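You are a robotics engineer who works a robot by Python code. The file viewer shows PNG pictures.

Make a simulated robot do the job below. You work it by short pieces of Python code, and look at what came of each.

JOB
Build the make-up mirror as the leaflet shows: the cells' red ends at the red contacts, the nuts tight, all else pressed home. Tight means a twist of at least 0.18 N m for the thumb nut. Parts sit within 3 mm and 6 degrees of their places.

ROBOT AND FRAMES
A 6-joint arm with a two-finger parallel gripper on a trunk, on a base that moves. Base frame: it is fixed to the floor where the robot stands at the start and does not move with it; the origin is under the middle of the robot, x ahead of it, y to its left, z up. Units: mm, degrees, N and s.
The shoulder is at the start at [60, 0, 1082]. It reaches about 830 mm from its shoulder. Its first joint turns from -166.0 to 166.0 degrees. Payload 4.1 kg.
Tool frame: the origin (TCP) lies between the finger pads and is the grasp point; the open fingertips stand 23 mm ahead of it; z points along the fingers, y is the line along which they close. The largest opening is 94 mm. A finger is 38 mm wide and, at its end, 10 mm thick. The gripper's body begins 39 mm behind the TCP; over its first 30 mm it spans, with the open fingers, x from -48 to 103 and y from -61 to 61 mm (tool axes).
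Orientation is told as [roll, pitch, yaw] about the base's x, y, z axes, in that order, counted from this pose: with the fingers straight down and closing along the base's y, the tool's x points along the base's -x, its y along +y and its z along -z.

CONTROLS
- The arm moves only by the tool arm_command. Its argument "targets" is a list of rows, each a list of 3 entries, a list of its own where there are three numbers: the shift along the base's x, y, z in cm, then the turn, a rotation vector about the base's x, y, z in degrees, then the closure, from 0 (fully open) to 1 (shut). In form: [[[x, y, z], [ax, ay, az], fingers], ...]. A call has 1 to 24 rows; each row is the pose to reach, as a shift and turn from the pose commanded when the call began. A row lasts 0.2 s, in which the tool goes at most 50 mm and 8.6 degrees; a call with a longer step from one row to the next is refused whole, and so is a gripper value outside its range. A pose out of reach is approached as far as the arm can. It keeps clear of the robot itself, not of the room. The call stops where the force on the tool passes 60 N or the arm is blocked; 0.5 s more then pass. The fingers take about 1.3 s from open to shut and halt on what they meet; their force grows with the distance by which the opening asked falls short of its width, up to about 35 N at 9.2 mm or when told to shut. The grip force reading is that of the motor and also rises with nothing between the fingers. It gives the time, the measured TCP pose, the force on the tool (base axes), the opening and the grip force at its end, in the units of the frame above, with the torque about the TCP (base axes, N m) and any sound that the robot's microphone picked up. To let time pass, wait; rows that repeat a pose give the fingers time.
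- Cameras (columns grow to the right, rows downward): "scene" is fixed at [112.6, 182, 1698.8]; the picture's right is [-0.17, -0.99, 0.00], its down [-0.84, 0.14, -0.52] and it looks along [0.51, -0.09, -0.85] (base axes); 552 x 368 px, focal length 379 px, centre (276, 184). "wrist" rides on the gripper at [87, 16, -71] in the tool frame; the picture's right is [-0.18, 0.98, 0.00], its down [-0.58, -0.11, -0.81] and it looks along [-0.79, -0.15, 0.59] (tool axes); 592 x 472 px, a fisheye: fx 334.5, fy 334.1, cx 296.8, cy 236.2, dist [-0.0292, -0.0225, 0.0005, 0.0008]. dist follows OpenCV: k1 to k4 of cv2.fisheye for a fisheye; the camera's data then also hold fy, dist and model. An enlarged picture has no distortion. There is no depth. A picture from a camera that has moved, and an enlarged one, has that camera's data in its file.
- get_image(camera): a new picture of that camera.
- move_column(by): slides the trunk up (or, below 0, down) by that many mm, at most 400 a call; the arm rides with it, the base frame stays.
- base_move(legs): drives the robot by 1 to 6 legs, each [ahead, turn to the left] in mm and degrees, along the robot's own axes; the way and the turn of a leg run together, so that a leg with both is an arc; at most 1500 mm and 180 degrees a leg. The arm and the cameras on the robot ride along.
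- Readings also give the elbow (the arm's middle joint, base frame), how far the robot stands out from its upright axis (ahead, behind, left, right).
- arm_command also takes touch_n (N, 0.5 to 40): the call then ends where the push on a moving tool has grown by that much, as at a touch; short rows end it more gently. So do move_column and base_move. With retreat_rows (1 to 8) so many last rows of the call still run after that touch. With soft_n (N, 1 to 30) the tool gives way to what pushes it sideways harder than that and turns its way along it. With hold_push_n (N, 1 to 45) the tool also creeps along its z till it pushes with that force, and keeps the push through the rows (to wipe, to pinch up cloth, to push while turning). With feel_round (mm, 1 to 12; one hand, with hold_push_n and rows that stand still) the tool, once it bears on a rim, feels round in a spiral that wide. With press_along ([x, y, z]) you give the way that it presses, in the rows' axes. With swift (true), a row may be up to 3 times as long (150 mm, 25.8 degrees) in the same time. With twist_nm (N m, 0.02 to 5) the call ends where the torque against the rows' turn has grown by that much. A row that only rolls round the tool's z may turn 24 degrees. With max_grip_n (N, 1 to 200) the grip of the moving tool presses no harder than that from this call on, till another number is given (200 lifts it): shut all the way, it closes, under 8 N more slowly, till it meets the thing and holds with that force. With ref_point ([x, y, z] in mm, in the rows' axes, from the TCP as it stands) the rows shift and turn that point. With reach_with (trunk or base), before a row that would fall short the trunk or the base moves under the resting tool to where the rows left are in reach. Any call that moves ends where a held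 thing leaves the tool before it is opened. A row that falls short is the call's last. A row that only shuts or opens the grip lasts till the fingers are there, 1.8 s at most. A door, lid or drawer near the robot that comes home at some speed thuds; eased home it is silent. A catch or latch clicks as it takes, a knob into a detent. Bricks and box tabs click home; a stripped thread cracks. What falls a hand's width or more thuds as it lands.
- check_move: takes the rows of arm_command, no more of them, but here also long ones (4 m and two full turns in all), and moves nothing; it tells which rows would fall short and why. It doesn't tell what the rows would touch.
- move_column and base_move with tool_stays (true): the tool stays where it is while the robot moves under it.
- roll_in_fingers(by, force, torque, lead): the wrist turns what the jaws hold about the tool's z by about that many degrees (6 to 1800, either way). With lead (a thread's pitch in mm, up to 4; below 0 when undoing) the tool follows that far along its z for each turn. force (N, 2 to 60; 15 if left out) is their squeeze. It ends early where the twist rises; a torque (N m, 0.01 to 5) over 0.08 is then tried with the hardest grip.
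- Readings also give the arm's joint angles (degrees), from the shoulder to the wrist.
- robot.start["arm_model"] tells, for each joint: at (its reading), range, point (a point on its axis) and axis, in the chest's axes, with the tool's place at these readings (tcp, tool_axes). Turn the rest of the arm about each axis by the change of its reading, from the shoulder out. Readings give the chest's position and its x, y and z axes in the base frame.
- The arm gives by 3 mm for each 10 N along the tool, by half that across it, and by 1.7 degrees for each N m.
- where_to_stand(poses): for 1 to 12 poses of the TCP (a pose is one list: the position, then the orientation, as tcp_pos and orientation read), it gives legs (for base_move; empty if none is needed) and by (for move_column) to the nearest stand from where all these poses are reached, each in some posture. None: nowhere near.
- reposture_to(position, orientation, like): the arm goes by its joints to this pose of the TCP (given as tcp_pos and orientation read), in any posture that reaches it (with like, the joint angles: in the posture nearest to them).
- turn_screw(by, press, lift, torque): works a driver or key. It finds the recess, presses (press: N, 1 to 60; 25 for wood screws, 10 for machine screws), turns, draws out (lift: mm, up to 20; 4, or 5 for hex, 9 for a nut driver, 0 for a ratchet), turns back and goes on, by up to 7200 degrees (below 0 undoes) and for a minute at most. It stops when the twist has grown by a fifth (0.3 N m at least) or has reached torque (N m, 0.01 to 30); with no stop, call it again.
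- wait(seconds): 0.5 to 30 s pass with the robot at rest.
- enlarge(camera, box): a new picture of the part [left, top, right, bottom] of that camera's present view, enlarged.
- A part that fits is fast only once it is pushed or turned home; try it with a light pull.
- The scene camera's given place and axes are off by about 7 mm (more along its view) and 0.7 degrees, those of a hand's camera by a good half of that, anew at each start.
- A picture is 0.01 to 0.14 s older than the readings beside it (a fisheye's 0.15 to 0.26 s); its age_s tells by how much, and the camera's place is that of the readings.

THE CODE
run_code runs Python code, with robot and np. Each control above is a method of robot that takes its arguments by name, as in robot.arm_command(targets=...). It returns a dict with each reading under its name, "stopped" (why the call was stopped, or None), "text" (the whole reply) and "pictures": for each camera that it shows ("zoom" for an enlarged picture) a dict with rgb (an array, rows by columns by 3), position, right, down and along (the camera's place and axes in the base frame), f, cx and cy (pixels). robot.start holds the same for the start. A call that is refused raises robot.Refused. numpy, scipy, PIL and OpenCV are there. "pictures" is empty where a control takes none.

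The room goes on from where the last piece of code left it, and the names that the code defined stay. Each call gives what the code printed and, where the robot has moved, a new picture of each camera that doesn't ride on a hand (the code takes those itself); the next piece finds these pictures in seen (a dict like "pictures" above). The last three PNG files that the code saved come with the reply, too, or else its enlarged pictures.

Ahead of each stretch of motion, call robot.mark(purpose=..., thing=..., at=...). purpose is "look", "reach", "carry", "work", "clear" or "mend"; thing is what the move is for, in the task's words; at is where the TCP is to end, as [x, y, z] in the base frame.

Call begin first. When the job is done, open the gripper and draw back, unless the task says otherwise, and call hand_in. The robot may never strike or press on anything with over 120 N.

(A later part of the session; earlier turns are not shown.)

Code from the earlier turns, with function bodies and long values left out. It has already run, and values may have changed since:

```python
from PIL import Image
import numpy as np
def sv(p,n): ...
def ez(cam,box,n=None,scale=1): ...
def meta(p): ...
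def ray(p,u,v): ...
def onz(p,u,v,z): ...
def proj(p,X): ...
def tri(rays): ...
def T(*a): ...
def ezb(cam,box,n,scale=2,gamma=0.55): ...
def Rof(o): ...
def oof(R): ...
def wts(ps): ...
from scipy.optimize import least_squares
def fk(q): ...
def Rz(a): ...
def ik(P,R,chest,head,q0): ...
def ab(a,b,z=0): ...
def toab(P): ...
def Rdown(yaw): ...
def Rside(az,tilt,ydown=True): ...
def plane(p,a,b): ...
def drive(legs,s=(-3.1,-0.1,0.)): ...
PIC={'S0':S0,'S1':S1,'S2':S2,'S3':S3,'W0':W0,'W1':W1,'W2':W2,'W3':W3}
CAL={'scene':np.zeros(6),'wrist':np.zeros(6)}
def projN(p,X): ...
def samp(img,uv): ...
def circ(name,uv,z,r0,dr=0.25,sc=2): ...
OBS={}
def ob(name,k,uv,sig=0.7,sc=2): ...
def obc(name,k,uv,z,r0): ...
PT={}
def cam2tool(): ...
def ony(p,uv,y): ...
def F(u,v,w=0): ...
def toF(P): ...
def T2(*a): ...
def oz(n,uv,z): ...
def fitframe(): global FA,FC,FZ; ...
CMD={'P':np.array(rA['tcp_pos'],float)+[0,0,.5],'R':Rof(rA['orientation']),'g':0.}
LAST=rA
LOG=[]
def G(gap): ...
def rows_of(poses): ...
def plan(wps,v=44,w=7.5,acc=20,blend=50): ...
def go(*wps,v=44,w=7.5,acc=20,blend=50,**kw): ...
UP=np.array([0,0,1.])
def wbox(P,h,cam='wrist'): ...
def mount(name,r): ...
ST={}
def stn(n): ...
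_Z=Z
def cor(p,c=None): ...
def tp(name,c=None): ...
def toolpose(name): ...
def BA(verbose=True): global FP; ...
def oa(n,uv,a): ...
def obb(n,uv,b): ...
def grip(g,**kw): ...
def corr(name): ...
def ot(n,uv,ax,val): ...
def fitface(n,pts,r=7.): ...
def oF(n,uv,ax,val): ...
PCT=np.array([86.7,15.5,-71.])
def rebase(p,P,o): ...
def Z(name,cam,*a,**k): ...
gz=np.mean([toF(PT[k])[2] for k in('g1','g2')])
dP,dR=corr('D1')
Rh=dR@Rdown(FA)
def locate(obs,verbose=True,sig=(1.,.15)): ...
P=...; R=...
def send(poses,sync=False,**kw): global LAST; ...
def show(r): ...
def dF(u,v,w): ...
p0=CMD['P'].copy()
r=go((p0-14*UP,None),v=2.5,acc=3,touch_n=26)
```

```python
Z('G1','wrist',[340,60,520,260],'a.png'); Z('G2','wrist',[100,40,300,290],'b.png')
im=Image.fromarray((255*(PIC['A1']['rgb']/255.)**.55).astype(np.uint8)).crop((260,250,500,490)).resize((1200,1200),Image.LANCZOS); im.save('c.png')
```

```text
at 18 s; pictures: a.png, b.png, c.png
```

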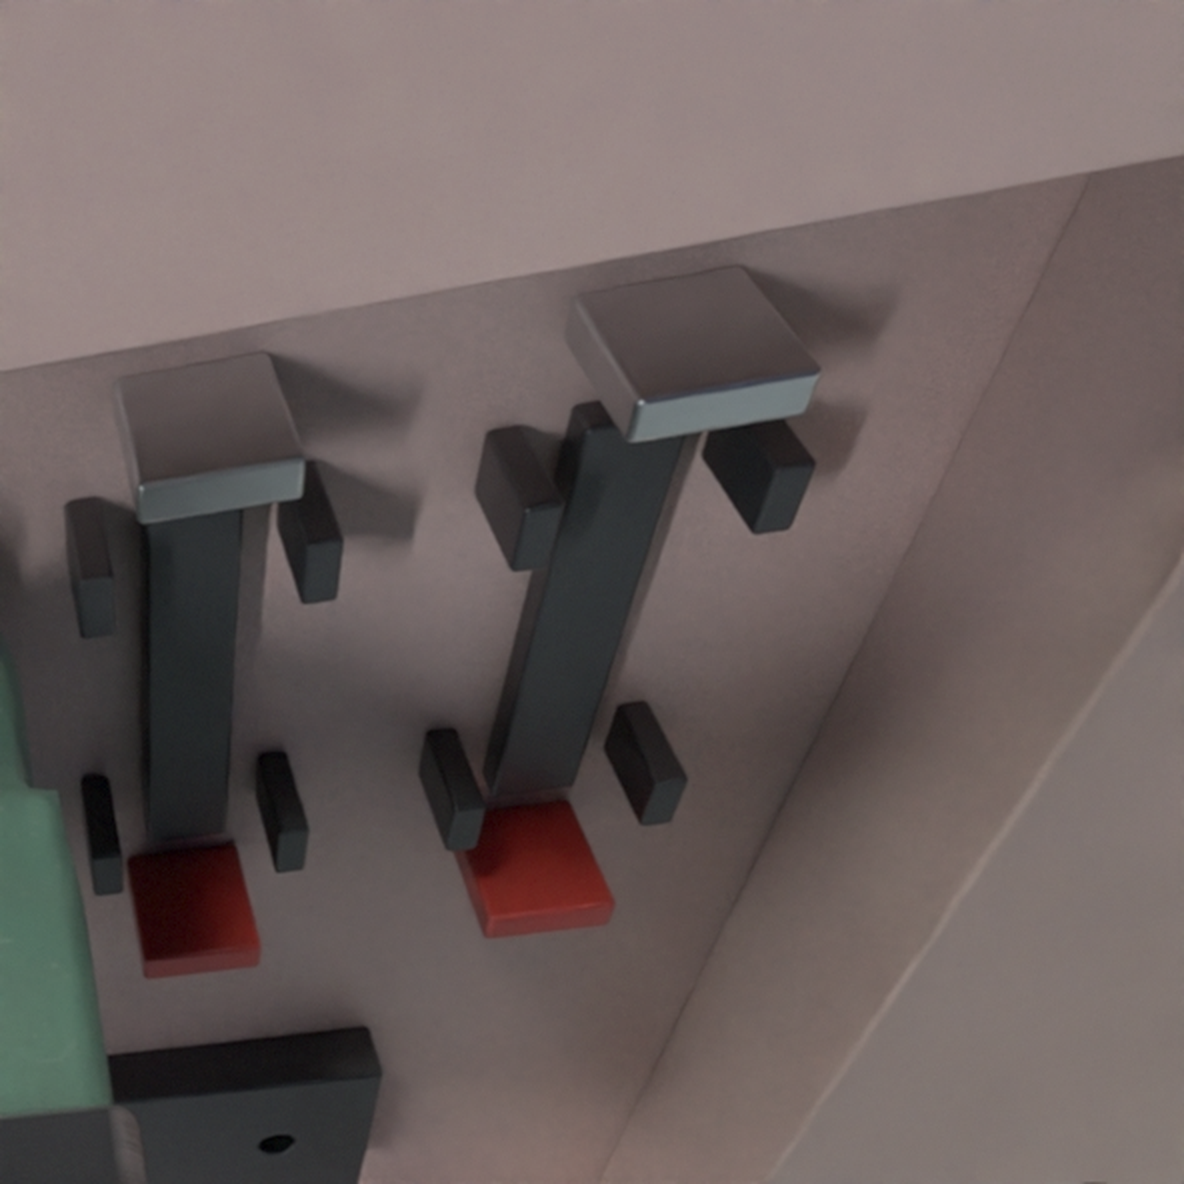

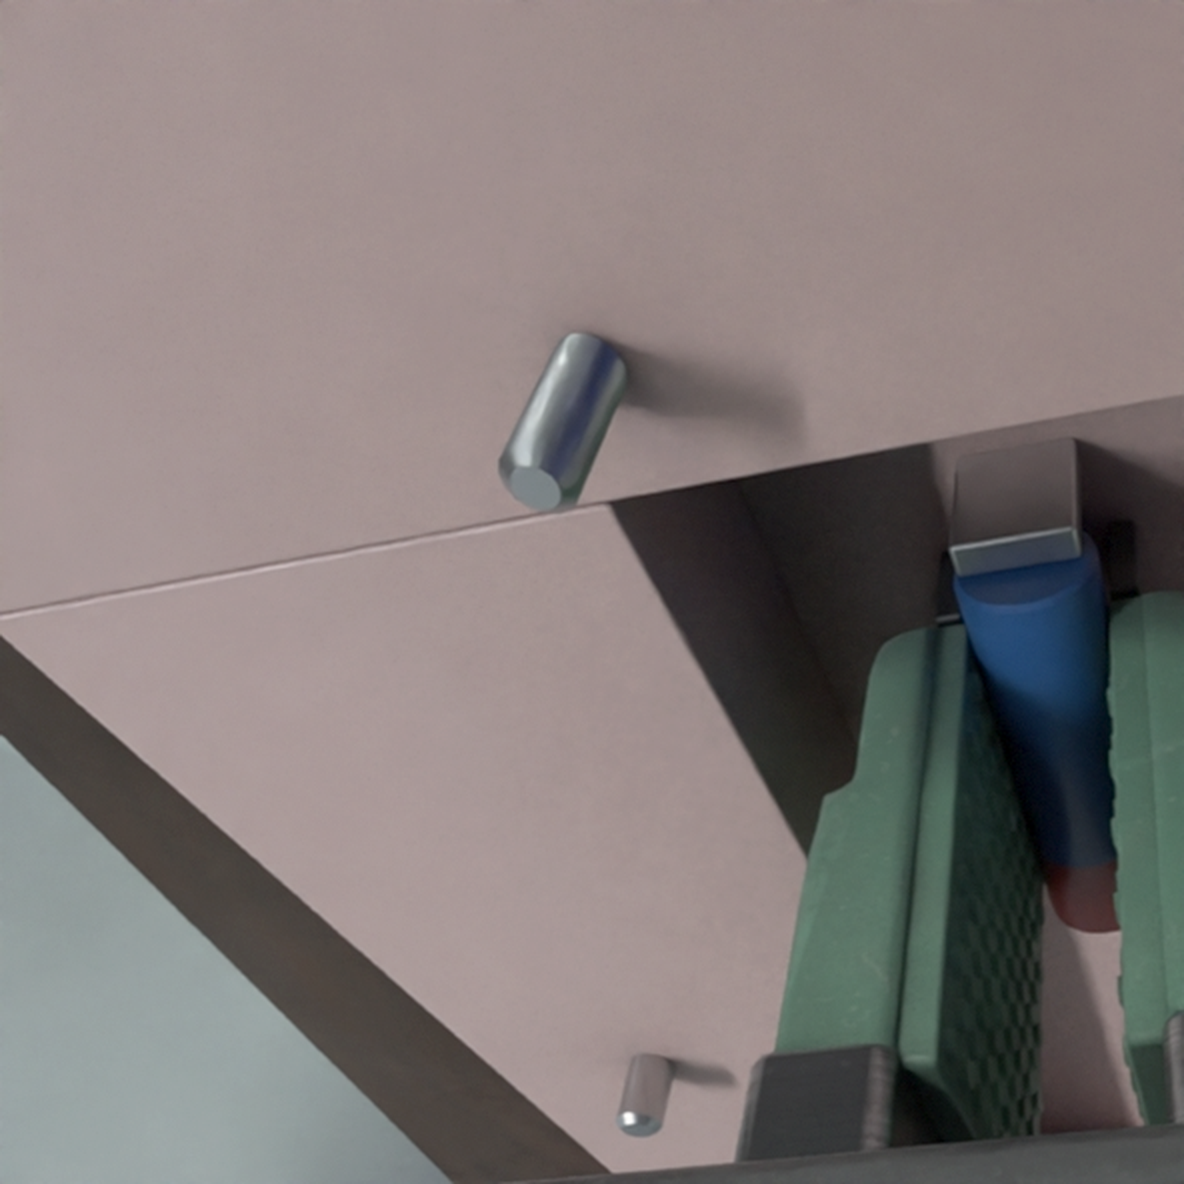

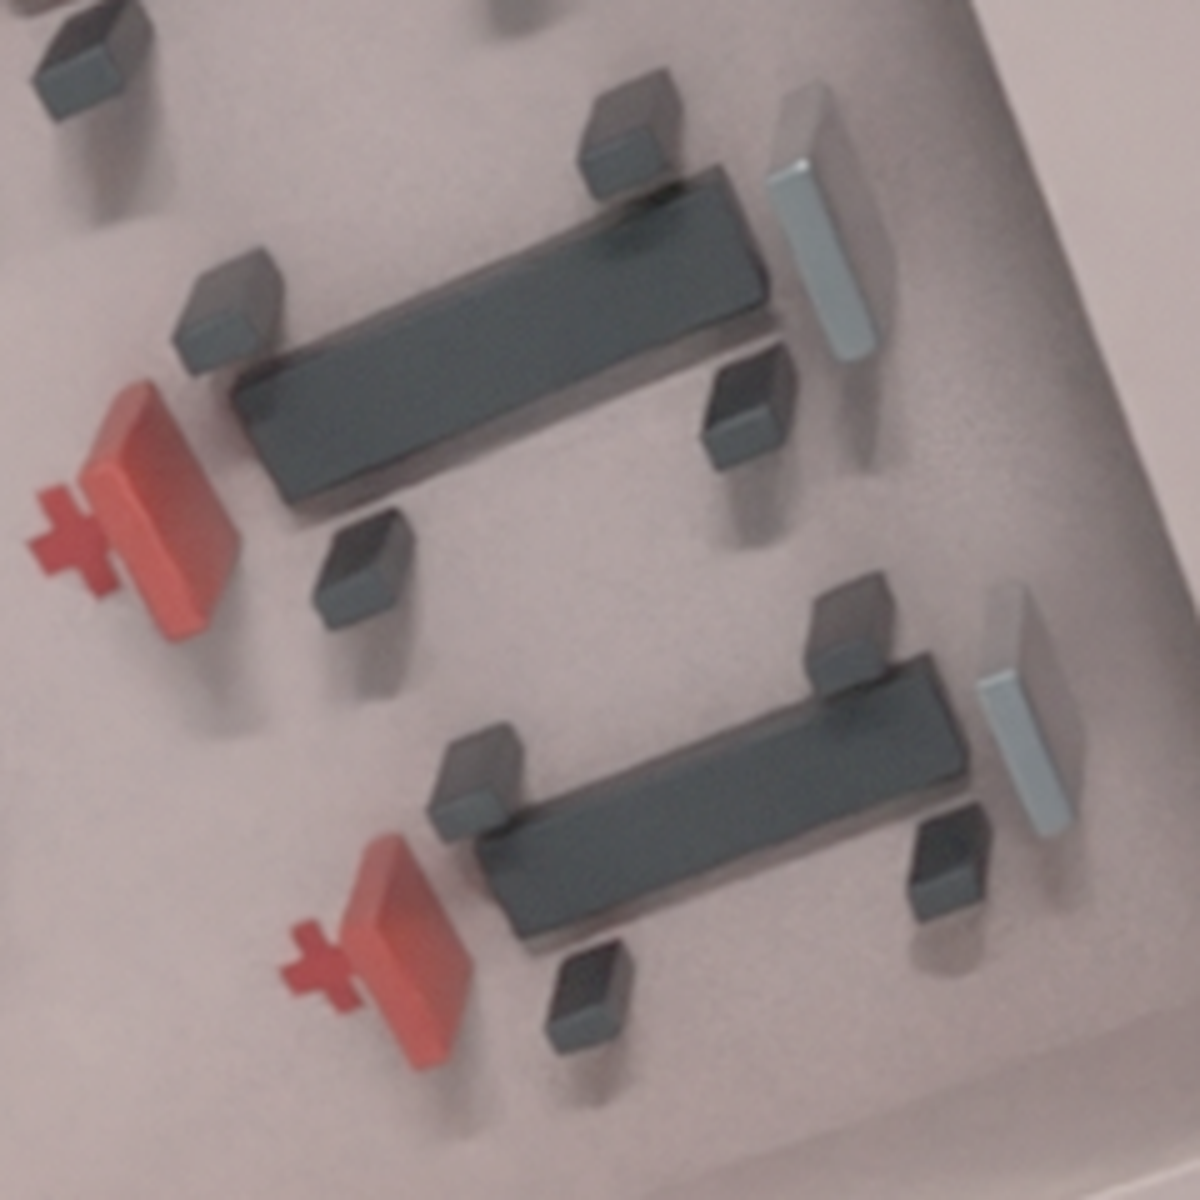

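```python
a1={'pFL2':(625,164),'pBL2':(743,437),'pFR2':(219,343),'pBR2':(354,601),'pFL3':(848,668),'pBL3':(947,893),'pFR3':(470,813),'pBR3':(583,1027),'g2':(822,264),'g3':(1025,756),'r2':(143,553),'r3':(393,993),'b2b':(293,508),'b2f':(232,400),'b3b':(524,940),'b3f':(476,850)}
for k,(x,y) in a1.items(): ob('A1',k,(520+x*.4,500+y*.4),.6)
g1={'g2':(222,492),'g3':(722,407),'pFL2':(97,606),'pBL2':(321,572),'pFL3':(536,537),'pBL3':(784,498),'pFR2':(107,875),'pBR2':(292,850),'pFR3':(466,829),'pBR3':(664,801),'r2':(202,963),'r3':(549,921),'b2f':(146,842),'b2b':(226,833),'b3f':(492,797),'b3b':(573,787),'m2':(277,1143)}
for k,uv in g1.items(): ob('G1',k,uv,.8)
for k,uv in {'stFL':(535,487),'shaft':(637,1122),'vFL':(608,503),'g1':(1015,551)}.items(): ob('G2',k,uv,.8)
for k in [('A1','pFL1'),('A1','pBL1'),('A1','g1'),('A1','stFL')]: OBS[k]=(OBS[k][0],2.5)
for k in list(OBS):
    if k[0]=='W0' and k[1][0] in 'ps': OBS[k]=(OBS[k][0],2.5)
ob('D1','r2',(1031,805),1); ob('D1','b2f',(966,651),1); ob('D1','b2b',(1063,639),1)
BA(); fitframe()
for k in sorted(PT):
    if k[0] in 'pgrbs' or k in('m1','m2'): print(k,toF(PT[k]),end='; ')
P,R=toolpose('G0'); print('\ntool',toF(P),oof(R))
fc=fitface('G0',[(387,316),(663,268),(487,380),(600,353),(412,358),(650,230),(650,315)])[0]; print(fc,toF(P+R@fc), 'tip',toF(P+R@[19,0,23]),toF(P+R@[-19,0,23]))
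print('floor',[oF('G1',uv,0,toF(PT['r2'])[0]-1.5) for uv in [(128,857),(235,843)]],[oF('G1',uv,0,toF(PT['g2'])[0]-1.5) for uv in [(119,379),(268,353)]])
```

```text
scene [-4.06, -4.71, -4.28, -0.03, 0.33, 0.01] wrist [-0.32, 0.13, -4.72, -0.06, 0.16, 0.05] sd [0.2, 0.34, 0.47, 0.08, 0.09, 0.06] FP [0.75, 18.53, 22.94, -28.33]
{'A': [-0.26, 1.09, -0.5, -0.08, -0.03, -0.02], 'B': [-0.1, -0.29, -0.44, 0.02, -0.01, 0.03], 'C': [-0.14, 0.09, 0.02, -0.01, -0.01, -0.0], 'D': [-0.07, -0.14, -0.18, 0.06, -0.03, -0.01], 'G': [0.23, -0.28, 0.66, 0.0, 0.03, -0.03], 'W': [0.64, -0.36, 0.26, -0.0, 0.06, 0.04]}
{'A0': 0.56, 'A1': 0.44, 'A2': 0.26, 'A3': 2.04, 'B0': 0.16, 'B1': 0.29, 'B2': 0.03, 'B3': 0.35, 'C0': 0.1, 'D0': 0.88, 'D1': 0.36, 'D2': 0.05, 'D3': 0.14, 'G1': 0.33, 'G2': 0.39, 'S0': 0.46, 'S1': 0.52, 'S2': 0.24, 'S3': 0.3, 'W0': 0.92, 'W1': 0.36, 'W2': 0.05, 'W3': 0.29, 'fing': 0.43}
frame [ 649.7 -174. ] -63.18 810.42 scale 1.0001 res 1.36
b2b [-14.9   3.5 -20.9]; b2f [-14.7  -4.2 -21.3]; b3b [-14.9  37.  -20.9]; b3f [-14.8  29.5 -21. ]; g1 [-60.7 -34.1 -11.4]; g2 [-60.9  -0.2 -11. ]; g3 [-60.8  33.8 -11.3]; m1 [ 42.3 -12.4 -18.2]; m2 [ 42.2  11.7 -18.1]; pBL1 [-49.1 -25.4 -16. ]; pBL2 [-49.9   8.6 -14.5]; pBL3 [-50.1  42.3 -14.3]; pBR2 [-18.1   8.6 -14.5]; pBR3 [-18.3  42.2 -14.4]; pFL1 [-49.3 -43.3 -15.5]; pFL2 [-50.2  -9.2 -14.2]; pFL3 [-50.3  24.5 -14.1]; pFR2 [-18.4  -9.3 -14. ]; pFR3 [-18.5  24.5 -13.9]; r2 [ -6.9  -0.4 -10.8]; r3 [ -6.9  33.4 -10.8]; shaft [  0.4 -98.2   8.9]; stBL [-88.7  57.7  14.7]; stBR [88.2 57.  13.3]; stFL [-88.6 -58.1  14.8]; stFR [ 88.7 -58.6  13.3]; 
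tool [-33.2 -33.8   9.1] [  0.   -0.3 -63.4]
[24.5 -0.1 22.2] [-57.6 -33.8 -13.3] tip [-52.1 -33.7 -14. ] [-14.1 -33.9 -13.8]
floor [array([ -8.4,  -5.9, -25.5]), array([ -8.4,   5.4, -25.4])] [array([-62.4,  -5.7, -25.7]), array([-62.4,   5.7, -25.5])]
at 18 s; pictures: none, as the robot has not moved
```

```python
p0=CMD['P'].copy()
robot.mark(purpose="work",thing="first cell, press home",at=(p0+7*UP).tolist())
r=send([(p0,CMD['R'],G(20))])
r=go((p0+11*UP,None),v=12,acc=12)
r=grip(G(4))
r=go((p0-8*UP,None),v=3,acc=3,touch_n=24)
print(toF(r['tcp_pos']))
Z('H0','wrist',[215,95,375,255],'a.png')
```

```text
t=18.7 P=[ 604.  -157.5  819. ] o=[  0.1  -0.3 -63.5] F=[ 1.3 -0.5  2.6] T=[0.03, 0.02, -0.04] gap=19.8 gf=0.0 q=[43, 34, 0, 117, 0, 29, 38] ['mean force: [0.82, -0.96, 2.01]']
t=19.9 P=[ 602.5 -157.2  830.6] o=[  0.1  -0.3 -63.5] F=[ 0.4 -0.2  0. ] T=[-0.01, -0.01, -0.04] gap=19.8 gf=0.1 q=[43, 32, 0, 118, 0, 30, 38] 
t=21.1 P=[ 602.5 -157.2  830.4] o=[  0.1  -0.3 -63.5] F=[-0.1  0.3 -0.8] T=[0.0, -0.02, 0.02] gap=3.5 gf=0.0 q=[43, 32, 0, 118, 0, 30, 38] ['mean force: [0.26, 0.17, 0.07]']
t=23.4 P=[ 604.9 -159.1  825. ] o=[  0.1  -0.2 -63.5] F=[-0.9  0.   3.5] T=[0.01, -0.02, 0.02] gap=3.5 gf=0.1 q=[43, 33, 0, 117, 0, 30, 38] ['heard: snap', "stopped in row 7: the force on the tool changed by as much as was asked; the commanded pose now lies on the row's line, as far along as the tool got"]
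[-33.6 -33.3  14.6]
at 23 s; pictures: scene, a.png
```

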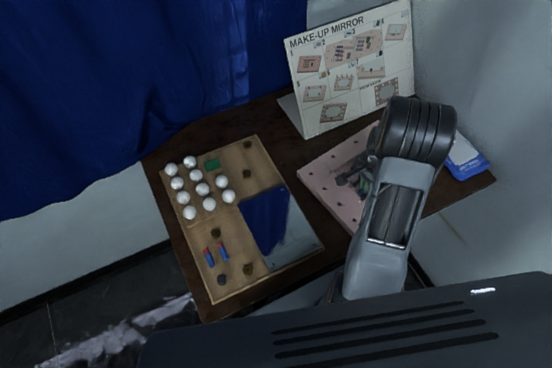

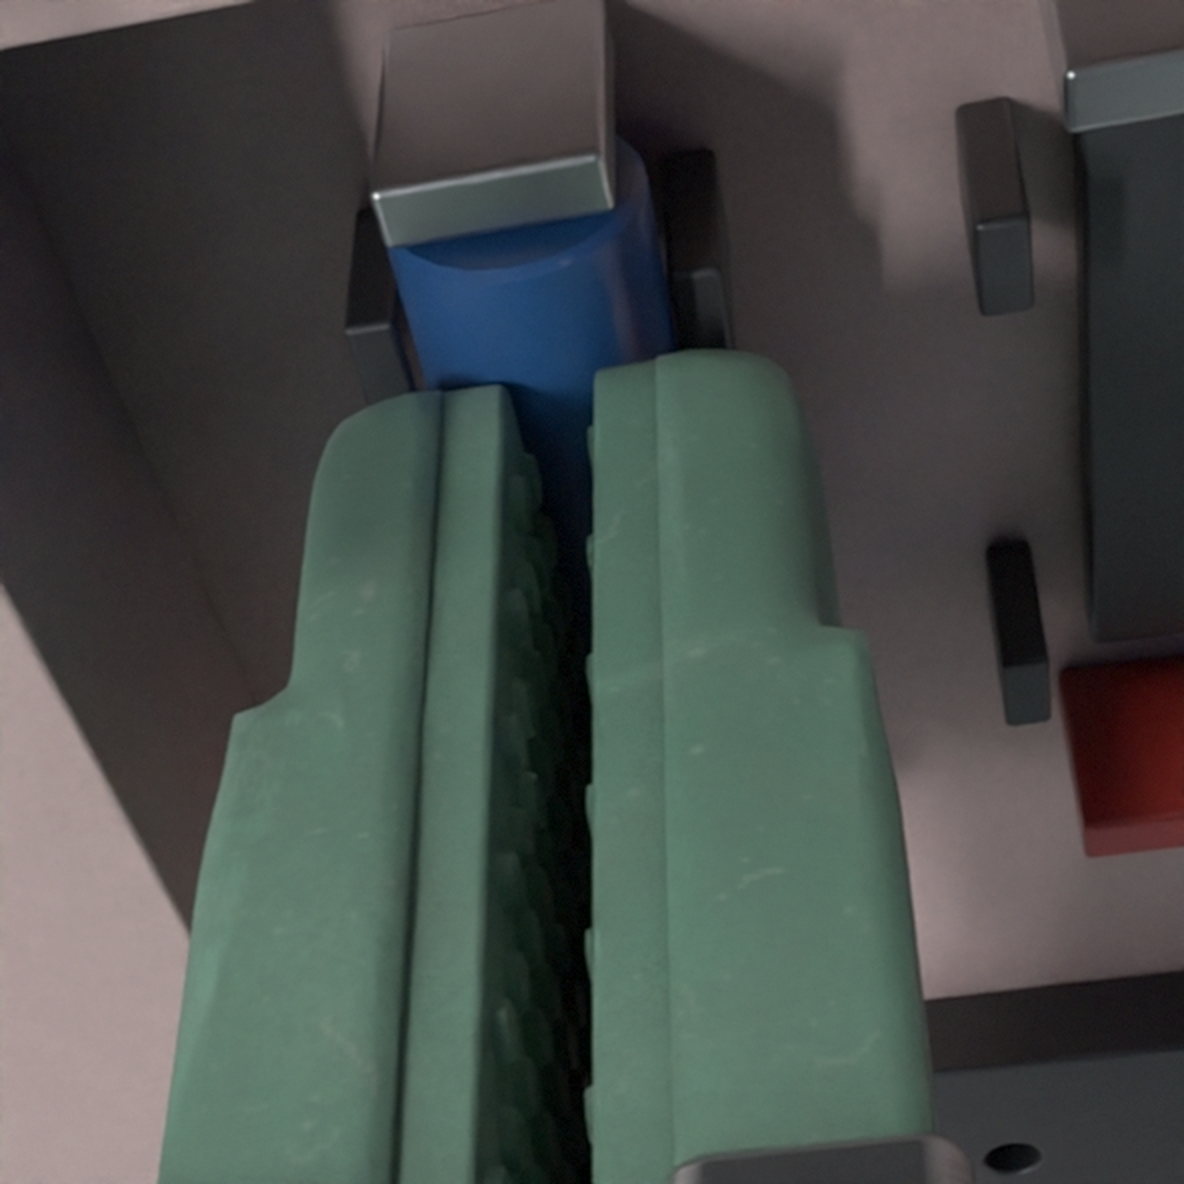

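```python
def err(): return np.array(LAST['tcp_pos'])-CMD['P']
def rerr(): return Rof(LAST['orientation'])@CMD['R'].T
def fetch_cell(key,name,v):
    c=toab(PT[key]); cg=ab(c[0]+24,c[1]-.3,815.2)
    robot.mark(purpose="reach",thing=name,at=cg.tolist())
    p0=CMD['P'].copy()
    go((np.r_[p0[:2],895],None),(np.r_[cg[:2],895],Rdown(16.9),G(26)),(cg+13*UP,None),blend=55)
    go((cg-err(),None),v=10,acc=10)
    r=grip(1.0)
    if not 10<r['finger_gap']<15.5: return False
    h=F(-33.6,v,22.5); robot.mark(purpose="carry",thing=name,at=F(-33.6,v,9.5).tolist())
    go((CMD['P']+75*UP,None),(h+68*UP,Rdown(FA)),(h,None),blend=55)
    print(toF(LAST['tcp_pos'])); return True
fetch_cell('c2','second cell',-0.3)
Z('I0','wrist',[215,95,375,255],'a.png')
```

```text
t=26.9 P=[486.2 255.2 828.2] o=[-0.2  0.2 16.8] F=[-0.6 -0.3  0.2] T=[-0.02, 0.0, 0.03] gap=26.2 gf=0.1 q=[-27, 26, 0, 129, 0, 25, 28] 
t=28.0 P=[488.6 254.5 815.1] o=[-0.1  0.2 16.8] F=[ 0.8  0.4 -0.4] T=[-0.04, 0.05, 0.02] gap=26.2 gf=0.1 q=[-27, 29, 0, 129, 0, 23, 28] 
t=28.7 P=[488.5 254.9 815.1] o=[-0.1  0.2 16.8] F=[-0.4  0.9  0.2] T=[0.02, 0.03, 0.05] gap=12.8 gf=35.3 q=[-27, 29, 0, 129, 0, 23, 28] ['mean force: [-0.18, 0.54, -0.34]']
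t=32.4 P=[ 635.4 -142.8  831.8] o=[  0.   0. -63.] F=[-0.6  0.6  0.1] T=[0.01, 0.01, 0.02] gap=12.8 gf=35.2 q=[39, 34, 0, 112, 0, 33, 41] 
[-34.4   1.3  21.4]
at 32 s; pictures: scene, a.png
```

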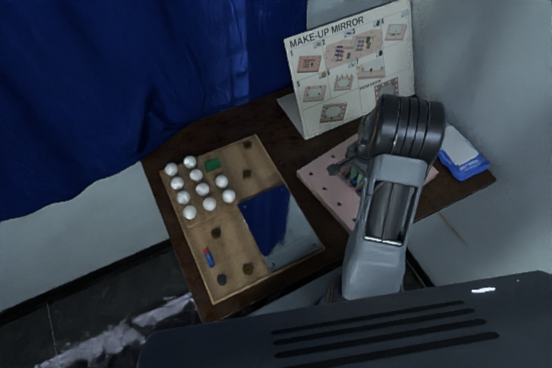

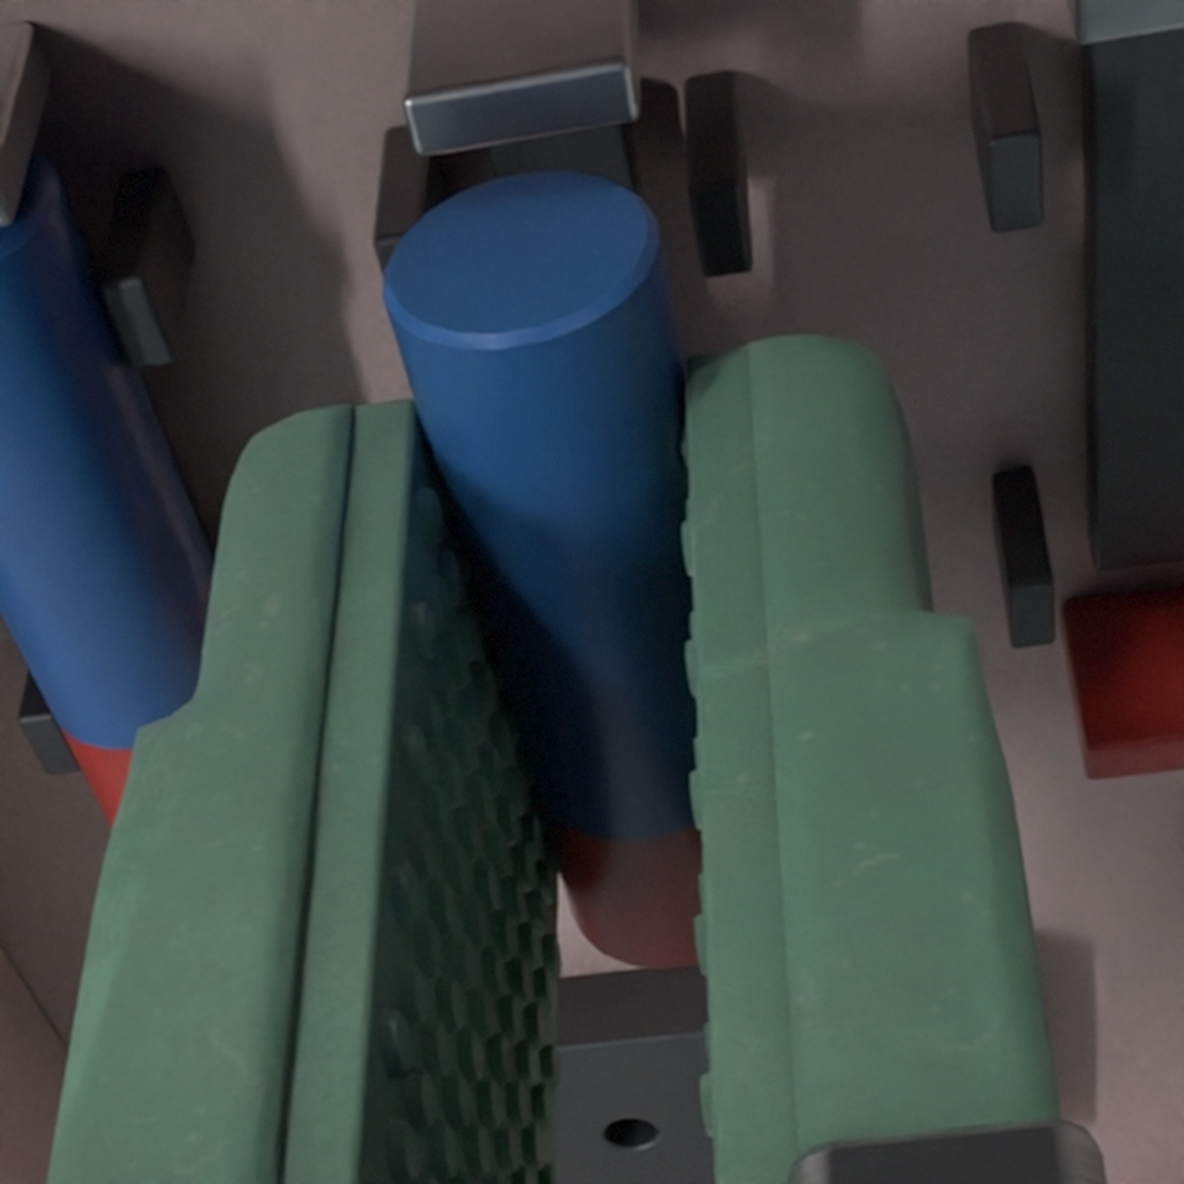

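```python
P,R=locate([('I0',(522,108),PT['g2']),('I0',(724,227),PT['pBL2']),('I0',(1015,182),PT['pFL3']),('I0',(1032,617),PT['pFR3']),('I0',(631,1134),PT['m1'])])
print(toF(P),oof(R),toF(CMD['P']))
fc=fitface('I0',[(384,287),(552,171),(661,238),(487,349),(450,199),(628,190),(600,322),(410,329)])[0]; print(fc,toF(P+R@fc))
for c,m in LOG: print(c,np.array(m)-c)
```

```text
st [-1.25, 0.9, 1.37, -0.05, -0.05, -0.08] res [0.9, 0.2, -1.2, 0.9, -0.1, -0.6, -0.0, -0.4, 0.2, 0.0]
[-32.9  -0.3  21.4] [ -0.1  -0.  -63. ] [-33.6  -0.3  22.5]
[26.  -0.  22.7] [-58.9  -0.5  -1.3]
[496.7 216.  848.3] [0.8 0.2 0.6]
[497.4 217.6 814.4] [0.9 0.4 0.6]
[497.4 217.6 814.4] [0.8 0.4 0.4]
[ 604.7 -159.4  849.8] [ 0.6 -0.3  0.2]
[ 604.2 -160.6  829.4] [0.8 0.1 1. ]
[ 605.3 -161.6  827.3] [0. 0. 0.]
[ 603.4 -159.1  820.1] [ 0.8 -0.3  0. ]
[ 603.4 -159.1  820.1] [ 0.8 -0.3  0. ]
[ 603.4 -159.1  820.1] [ 0.6  1.6 -1.1]
[ 603.4 -159.1  831.1] [-0.9  1.9 -0.5]
[ 603.4 -159.1  831.1] [-0.9  1.9 -0.7]
[ 603.4 -159.1  825. ] [ 1.5 -0.   0. ]
[486.7 254.  828.2] [-0.5  1.2  0. ]
[487.3 252.8 815.2] [ 1.3  1.7 -0.1]
[487.3 252.8 815.2] [ 1.2  2.1 -0.1]
[ 634.3 -144.2  832.9] [ 1.1  1.4 -1.1]
at 32 s; pictures: none, as the robot has not moved
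```

```python
def Z(name,cam,*a,**k):
    p=_Z(name,cam,*a,**k); p['st']=stn(name)
    if cam=='wrist':
        Rt=Rof(LAST['orientation']); Pm=p['position']-Rt@PCT
        rebase(p,(np.array(LAST['tcp_pos'])+Pm+CMD['P'])/3,LAST['orientation']); p['cmd']=(CMD['P'].copy(),CMD['R'].copy())
    return p
def seat_cell(name,d):
    p0=CMD['P']+dF(d[0],d[1],0)
    r=go((p0-2.5*UP,None),(p0-17*UP,None),v=3.5,acc=3,blend=1,touch_n=5); w=toF(CMD['P'])[2]; print('w',w)
    if w>13: return False
    p0=CMD['P'].copy(); R=CMD['R']
    robot.mark(purpose="work",thing=name+", press home",at=(p0+6*UP).tolist())
    send([(p0,R,G(20)),(p0+6*UP,R,G(20)),(p0+11*UP,R,G(20)),(p0+11*UP,R,G(20)),(p0+11*UP,R,G(4))])
    r=go((p0-8*UP,None),v=3,acc=3,touch_n=22); print(toF(CMD['P']))
    return 'snap' in r['text']
ok=seat_cell('second cell',(1.1,.2))
Z('J0','wrist',[215,95,375,255],'a.png')
if ok:
    def fetch_cell(key,name,v):
        c=toab(PT[key]); cg=ab(c[0]+23.5,c[1]-.3,815.0)
        robot.mark(purpose="reach",thing=name,at=cg.tolist())
        p0=CMD['P'].copy()
        go((np.r_[p0[:2],895],None),(np.r_[cg[:2],895],Rdown(16.9),G(26)),(cg,None),blend=50,acc=16)
        r=grip(1.0)
        if not 10<r['finger_gap']<15.5: return False
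        h=F(-33.6,v,22.5); robot.mark(purpose="carry",thing=name,at=F(-33.6,v,9.5).tolist())
        go((CMD['P']+75*UP,None),(h+68*UP,Rdown(FA)),(h,None),blend=55)
        print(toF(LAST['tcp_pos'])); return True
    fetch_cell('c3','third cell',33.4)
    Z('K0','wrist',[215,95,375,255],'b.png')
```

```text
t=34.0 P=[ 635.4 -144.6  823.2] o=[  0.   0. -63.] F=[-1.3 -0.3 -1.1] T=[-0.01, 0.02, -0.01] gap=12.8 gf=35.2 q=[40, 36, 0, 112, 0, 32, 41] ["stopped in row 6: the force on the tool changed by as much as was asked; the commanded pose now lies on the row's line, as far along as the tool got"]
w 12.781881694038134
t=36.1 P=[ 636.  -144.6  833.4] o=[  0.   0. -63.] F=[ 0.2  0.  -0.6] T=[-0.02, -0.01, 0.0] gap=3.2 gf=0.0 q=[40, 34, 0, 112, 0, 34, 41] ['mean force: [0.19, 0.03, 0.33]']
t=38.2 P=[ 634.9 -144.8  825.4] o=[  0.   0. -63.] F=[-0.6 -0.1  2.7] T=[-0.01, 0.03, -0.02] gap=3.2 gf=1.0 q=[40, 36, 0, 112, 0, 33, 41] ['heard: snap', "stopped in row 8: the force on the tool changed by as much as was asked; the commanded pose now lies on the row's line, as far along as the tool got"]
[-32.5  -0.1  15. ]
t=41.8 P=[473.8 290.2 814.1] o=[ 0.2  0.1 16.8] F=[-1.  -0.3  0.2] T=[0.01, -0.03, -0.03] gap=26.1 gf=0.0 q=[-32, 31, 0, 125, 0, 24, 33] 
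t=42.8 P=[473.8 290.3 814.1] o=[ 0.2  0.1 16.8] F=[-0.3 -0.4  0.6] T=[0.02, 0.04, 0.03] gap=12.7 gf=34.6 q=[-32, 31, 0, 125, 0, 24, 33] ['mean force: [-0.06, 0.09, 0.11]']
t=46.5 P=[ 664.8 -129.3  831.9] o=[ -0.1   0.2 -63.2] F=[ 0.  -0.7 -0.7] T=[-0.02, 0.01, -0.03] gap=12.7 gf=35.2 q=[36, 37, 0, 107, 0, 36, 45] 
[-33.1  33.6  21.5]
at 46 s; pictures: scene, a.png, b.png
```

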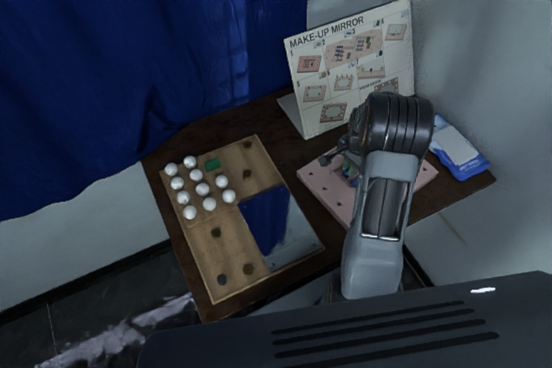

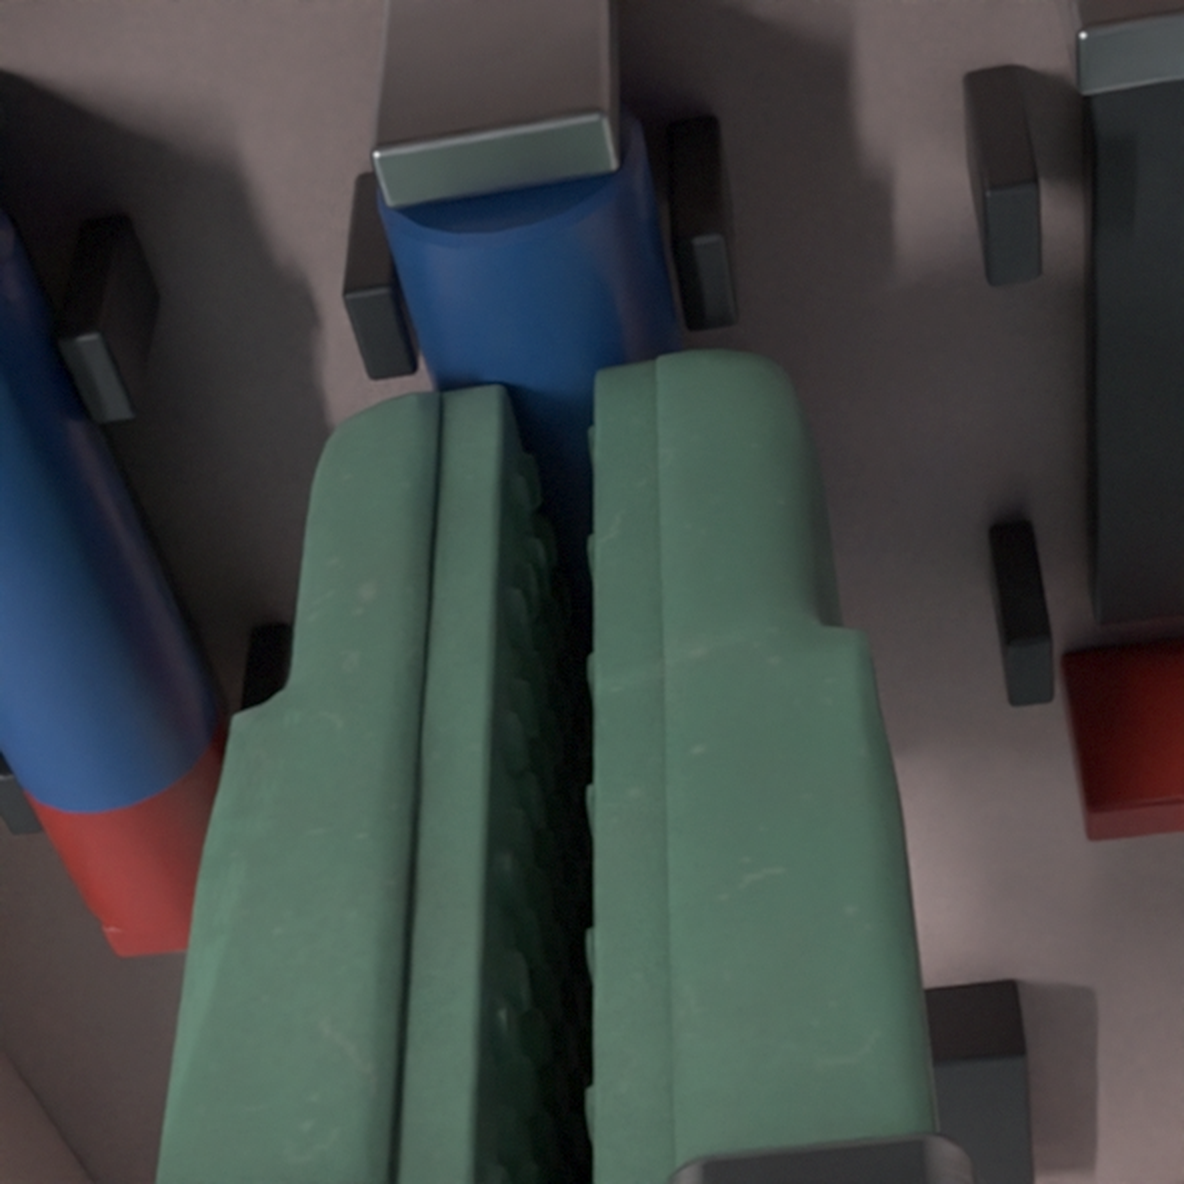

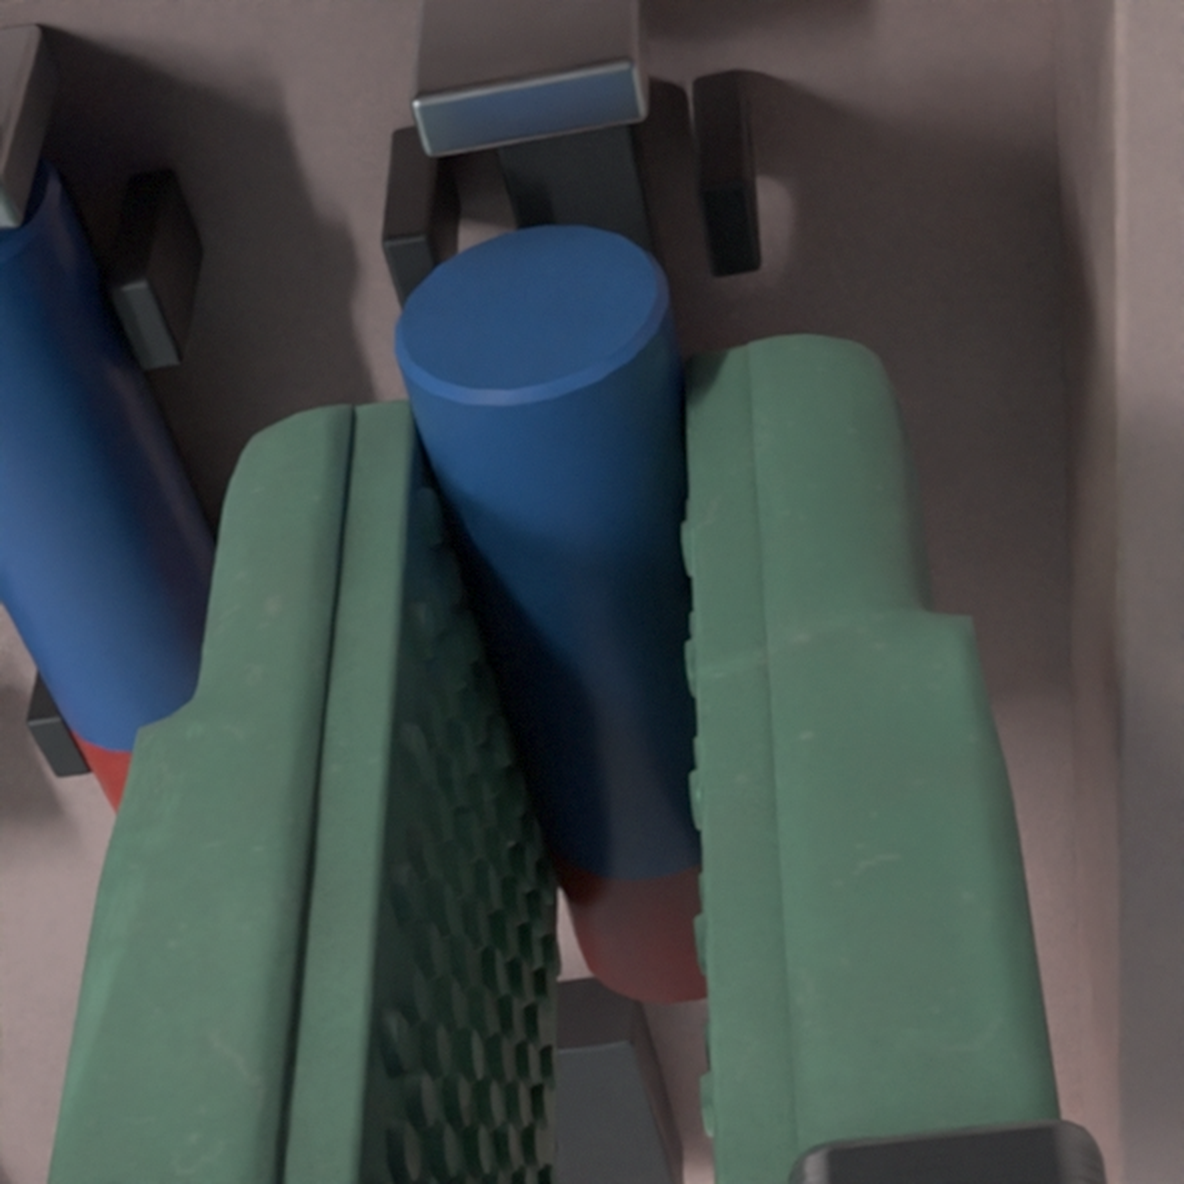

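```python
P,R=locate([('K0',(531,108),PT['g3']),('K0',(732,228),PT['pBL3']),('K0',(146,325),PT['pBL2']),('K0',(60,745),PT['pFR2'])])
print(toF(P),oof(R),toF(CMD['P']))
fc=fitface('K0',[(395,341),(560,225),(670,292),(497,405),(460,253),(638,244),(610,378),(420,385)])[0]; print(fc,toF(P+R@fc))
```

```text
st [-0.77, -0.52, -0.19, -0.02, -0.15, 0.01] res [2.2, -0.1, -2.3, -0.0, 0.4, -0.6, -0.8, 0.8]
[-33.3  33.   21.9] [ -0.1   0.2 -63.3] [-33.6  33.4  22.5]
[23.9  0.  21.2] [-57.2  33.1   0.8]
at 46 s; pictures: none, as the robot has not moved
```

```python
ok=seat_cell('third cell',(-.6,.4))
Z('L0','wrist',[60,40,400,280],'a.png')
mm={}
for k,(a,b) in {'m_a':((523,283),(1177,525)),'m_b':((637,238),(948,553)),'m_c':((611,187),(902,638)),'m_d':((499,230),(1120,615)),'m_e':((643,262),(920,510))}.items(): X,e=T2('S2',a,'AFr',b); mm[k]=toab(X); print(k,toab(X),np.round(e,1))
if ok:
    mc=np.mean([mm[k] for k in ('m_a','m_b','m_c','m_d')],0); mg=ab(mc[0],mc[1],mc[2]+15)
    robot.mark(purpose="reach",thing="green module",at=mg.tolist())
    p0=CMD['P'].copy()
    go((np.r_[p0[:2],905],None),(np.r_[mg[:2],905],Rdown(16.9-90),G(38)),(mg+28*UP,None),blend=35)
    Z('M0','wrist',[215,60,385,230],'b.png'); Z('M1','wrist',[60,0,540,290],'c.png')
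```

```text
t=48.2 P=[ 664.2 -128.2  821.4] o=[ -0.2   0.2 -63.2] F=[-1.1  1.  -1.4] T=[0.0, 0.01, 0.02] gap=12.7 gf=34.6 q=[36, 39, 0, 107, 0, 35, 45] ["stopped in row 6: the force on the tool changed by as much as was asked; the commanded pose now lies on the row's line, as far along as the tool got"]
w 10.981881694038066
t=50.2 P=[ 664.9 -128.1  833.6] o=[ -0.1   0.2 -63.2] F=[ 0.3 -0.9 -0.3] T=[-0.03, 0.02, 0.0] gap=3.1 gf=0.0 q=[36, 37, 0, 107, 0, 36, 45] ['mean force: [0.24, -0.14, -0.1]']
t=52.8 P=[ 666.4 -127.7  825.1] o=[ -0.1   0.1 -63.2] F=[ 0.3 -1.   3. ] T=[0.02, -0.04, -0.01] gap=3.1 gf=0.0 q=[36, 38, 0, 106, 0, 35, 45] ['heard: snap', "stopped in row 8: the force on the tool changed by as much as was asked; the commanded pose now lies on the row's line, as far along as the tool got"]
[-34.2  33.8  14.7]
m_a [778.4  45.  812.6] [0.4 0.4]
m_b [778.5   2.6 812.3] [0.2 0.2]
m_c [802.1   2.4 813.4] [0. 0.]
m_d [801.8  44.4 814.5] [0.2 0.2]
m_e [777.6   2.4 799.3] [0.3 0.3]
t=56.0 P=[748.2 257.6 856. ] o=[ -0.2  -0.1 -73.1] F=[-0.2 -0.9 -0.6] T=[0.02, -0.02, -0.03] gap=38.3 gf=0.1 q=[-8, 52, 0, 74, 0, 55, 99]
at 56 s; pictures: scene, a.png, b.png, c.png
```

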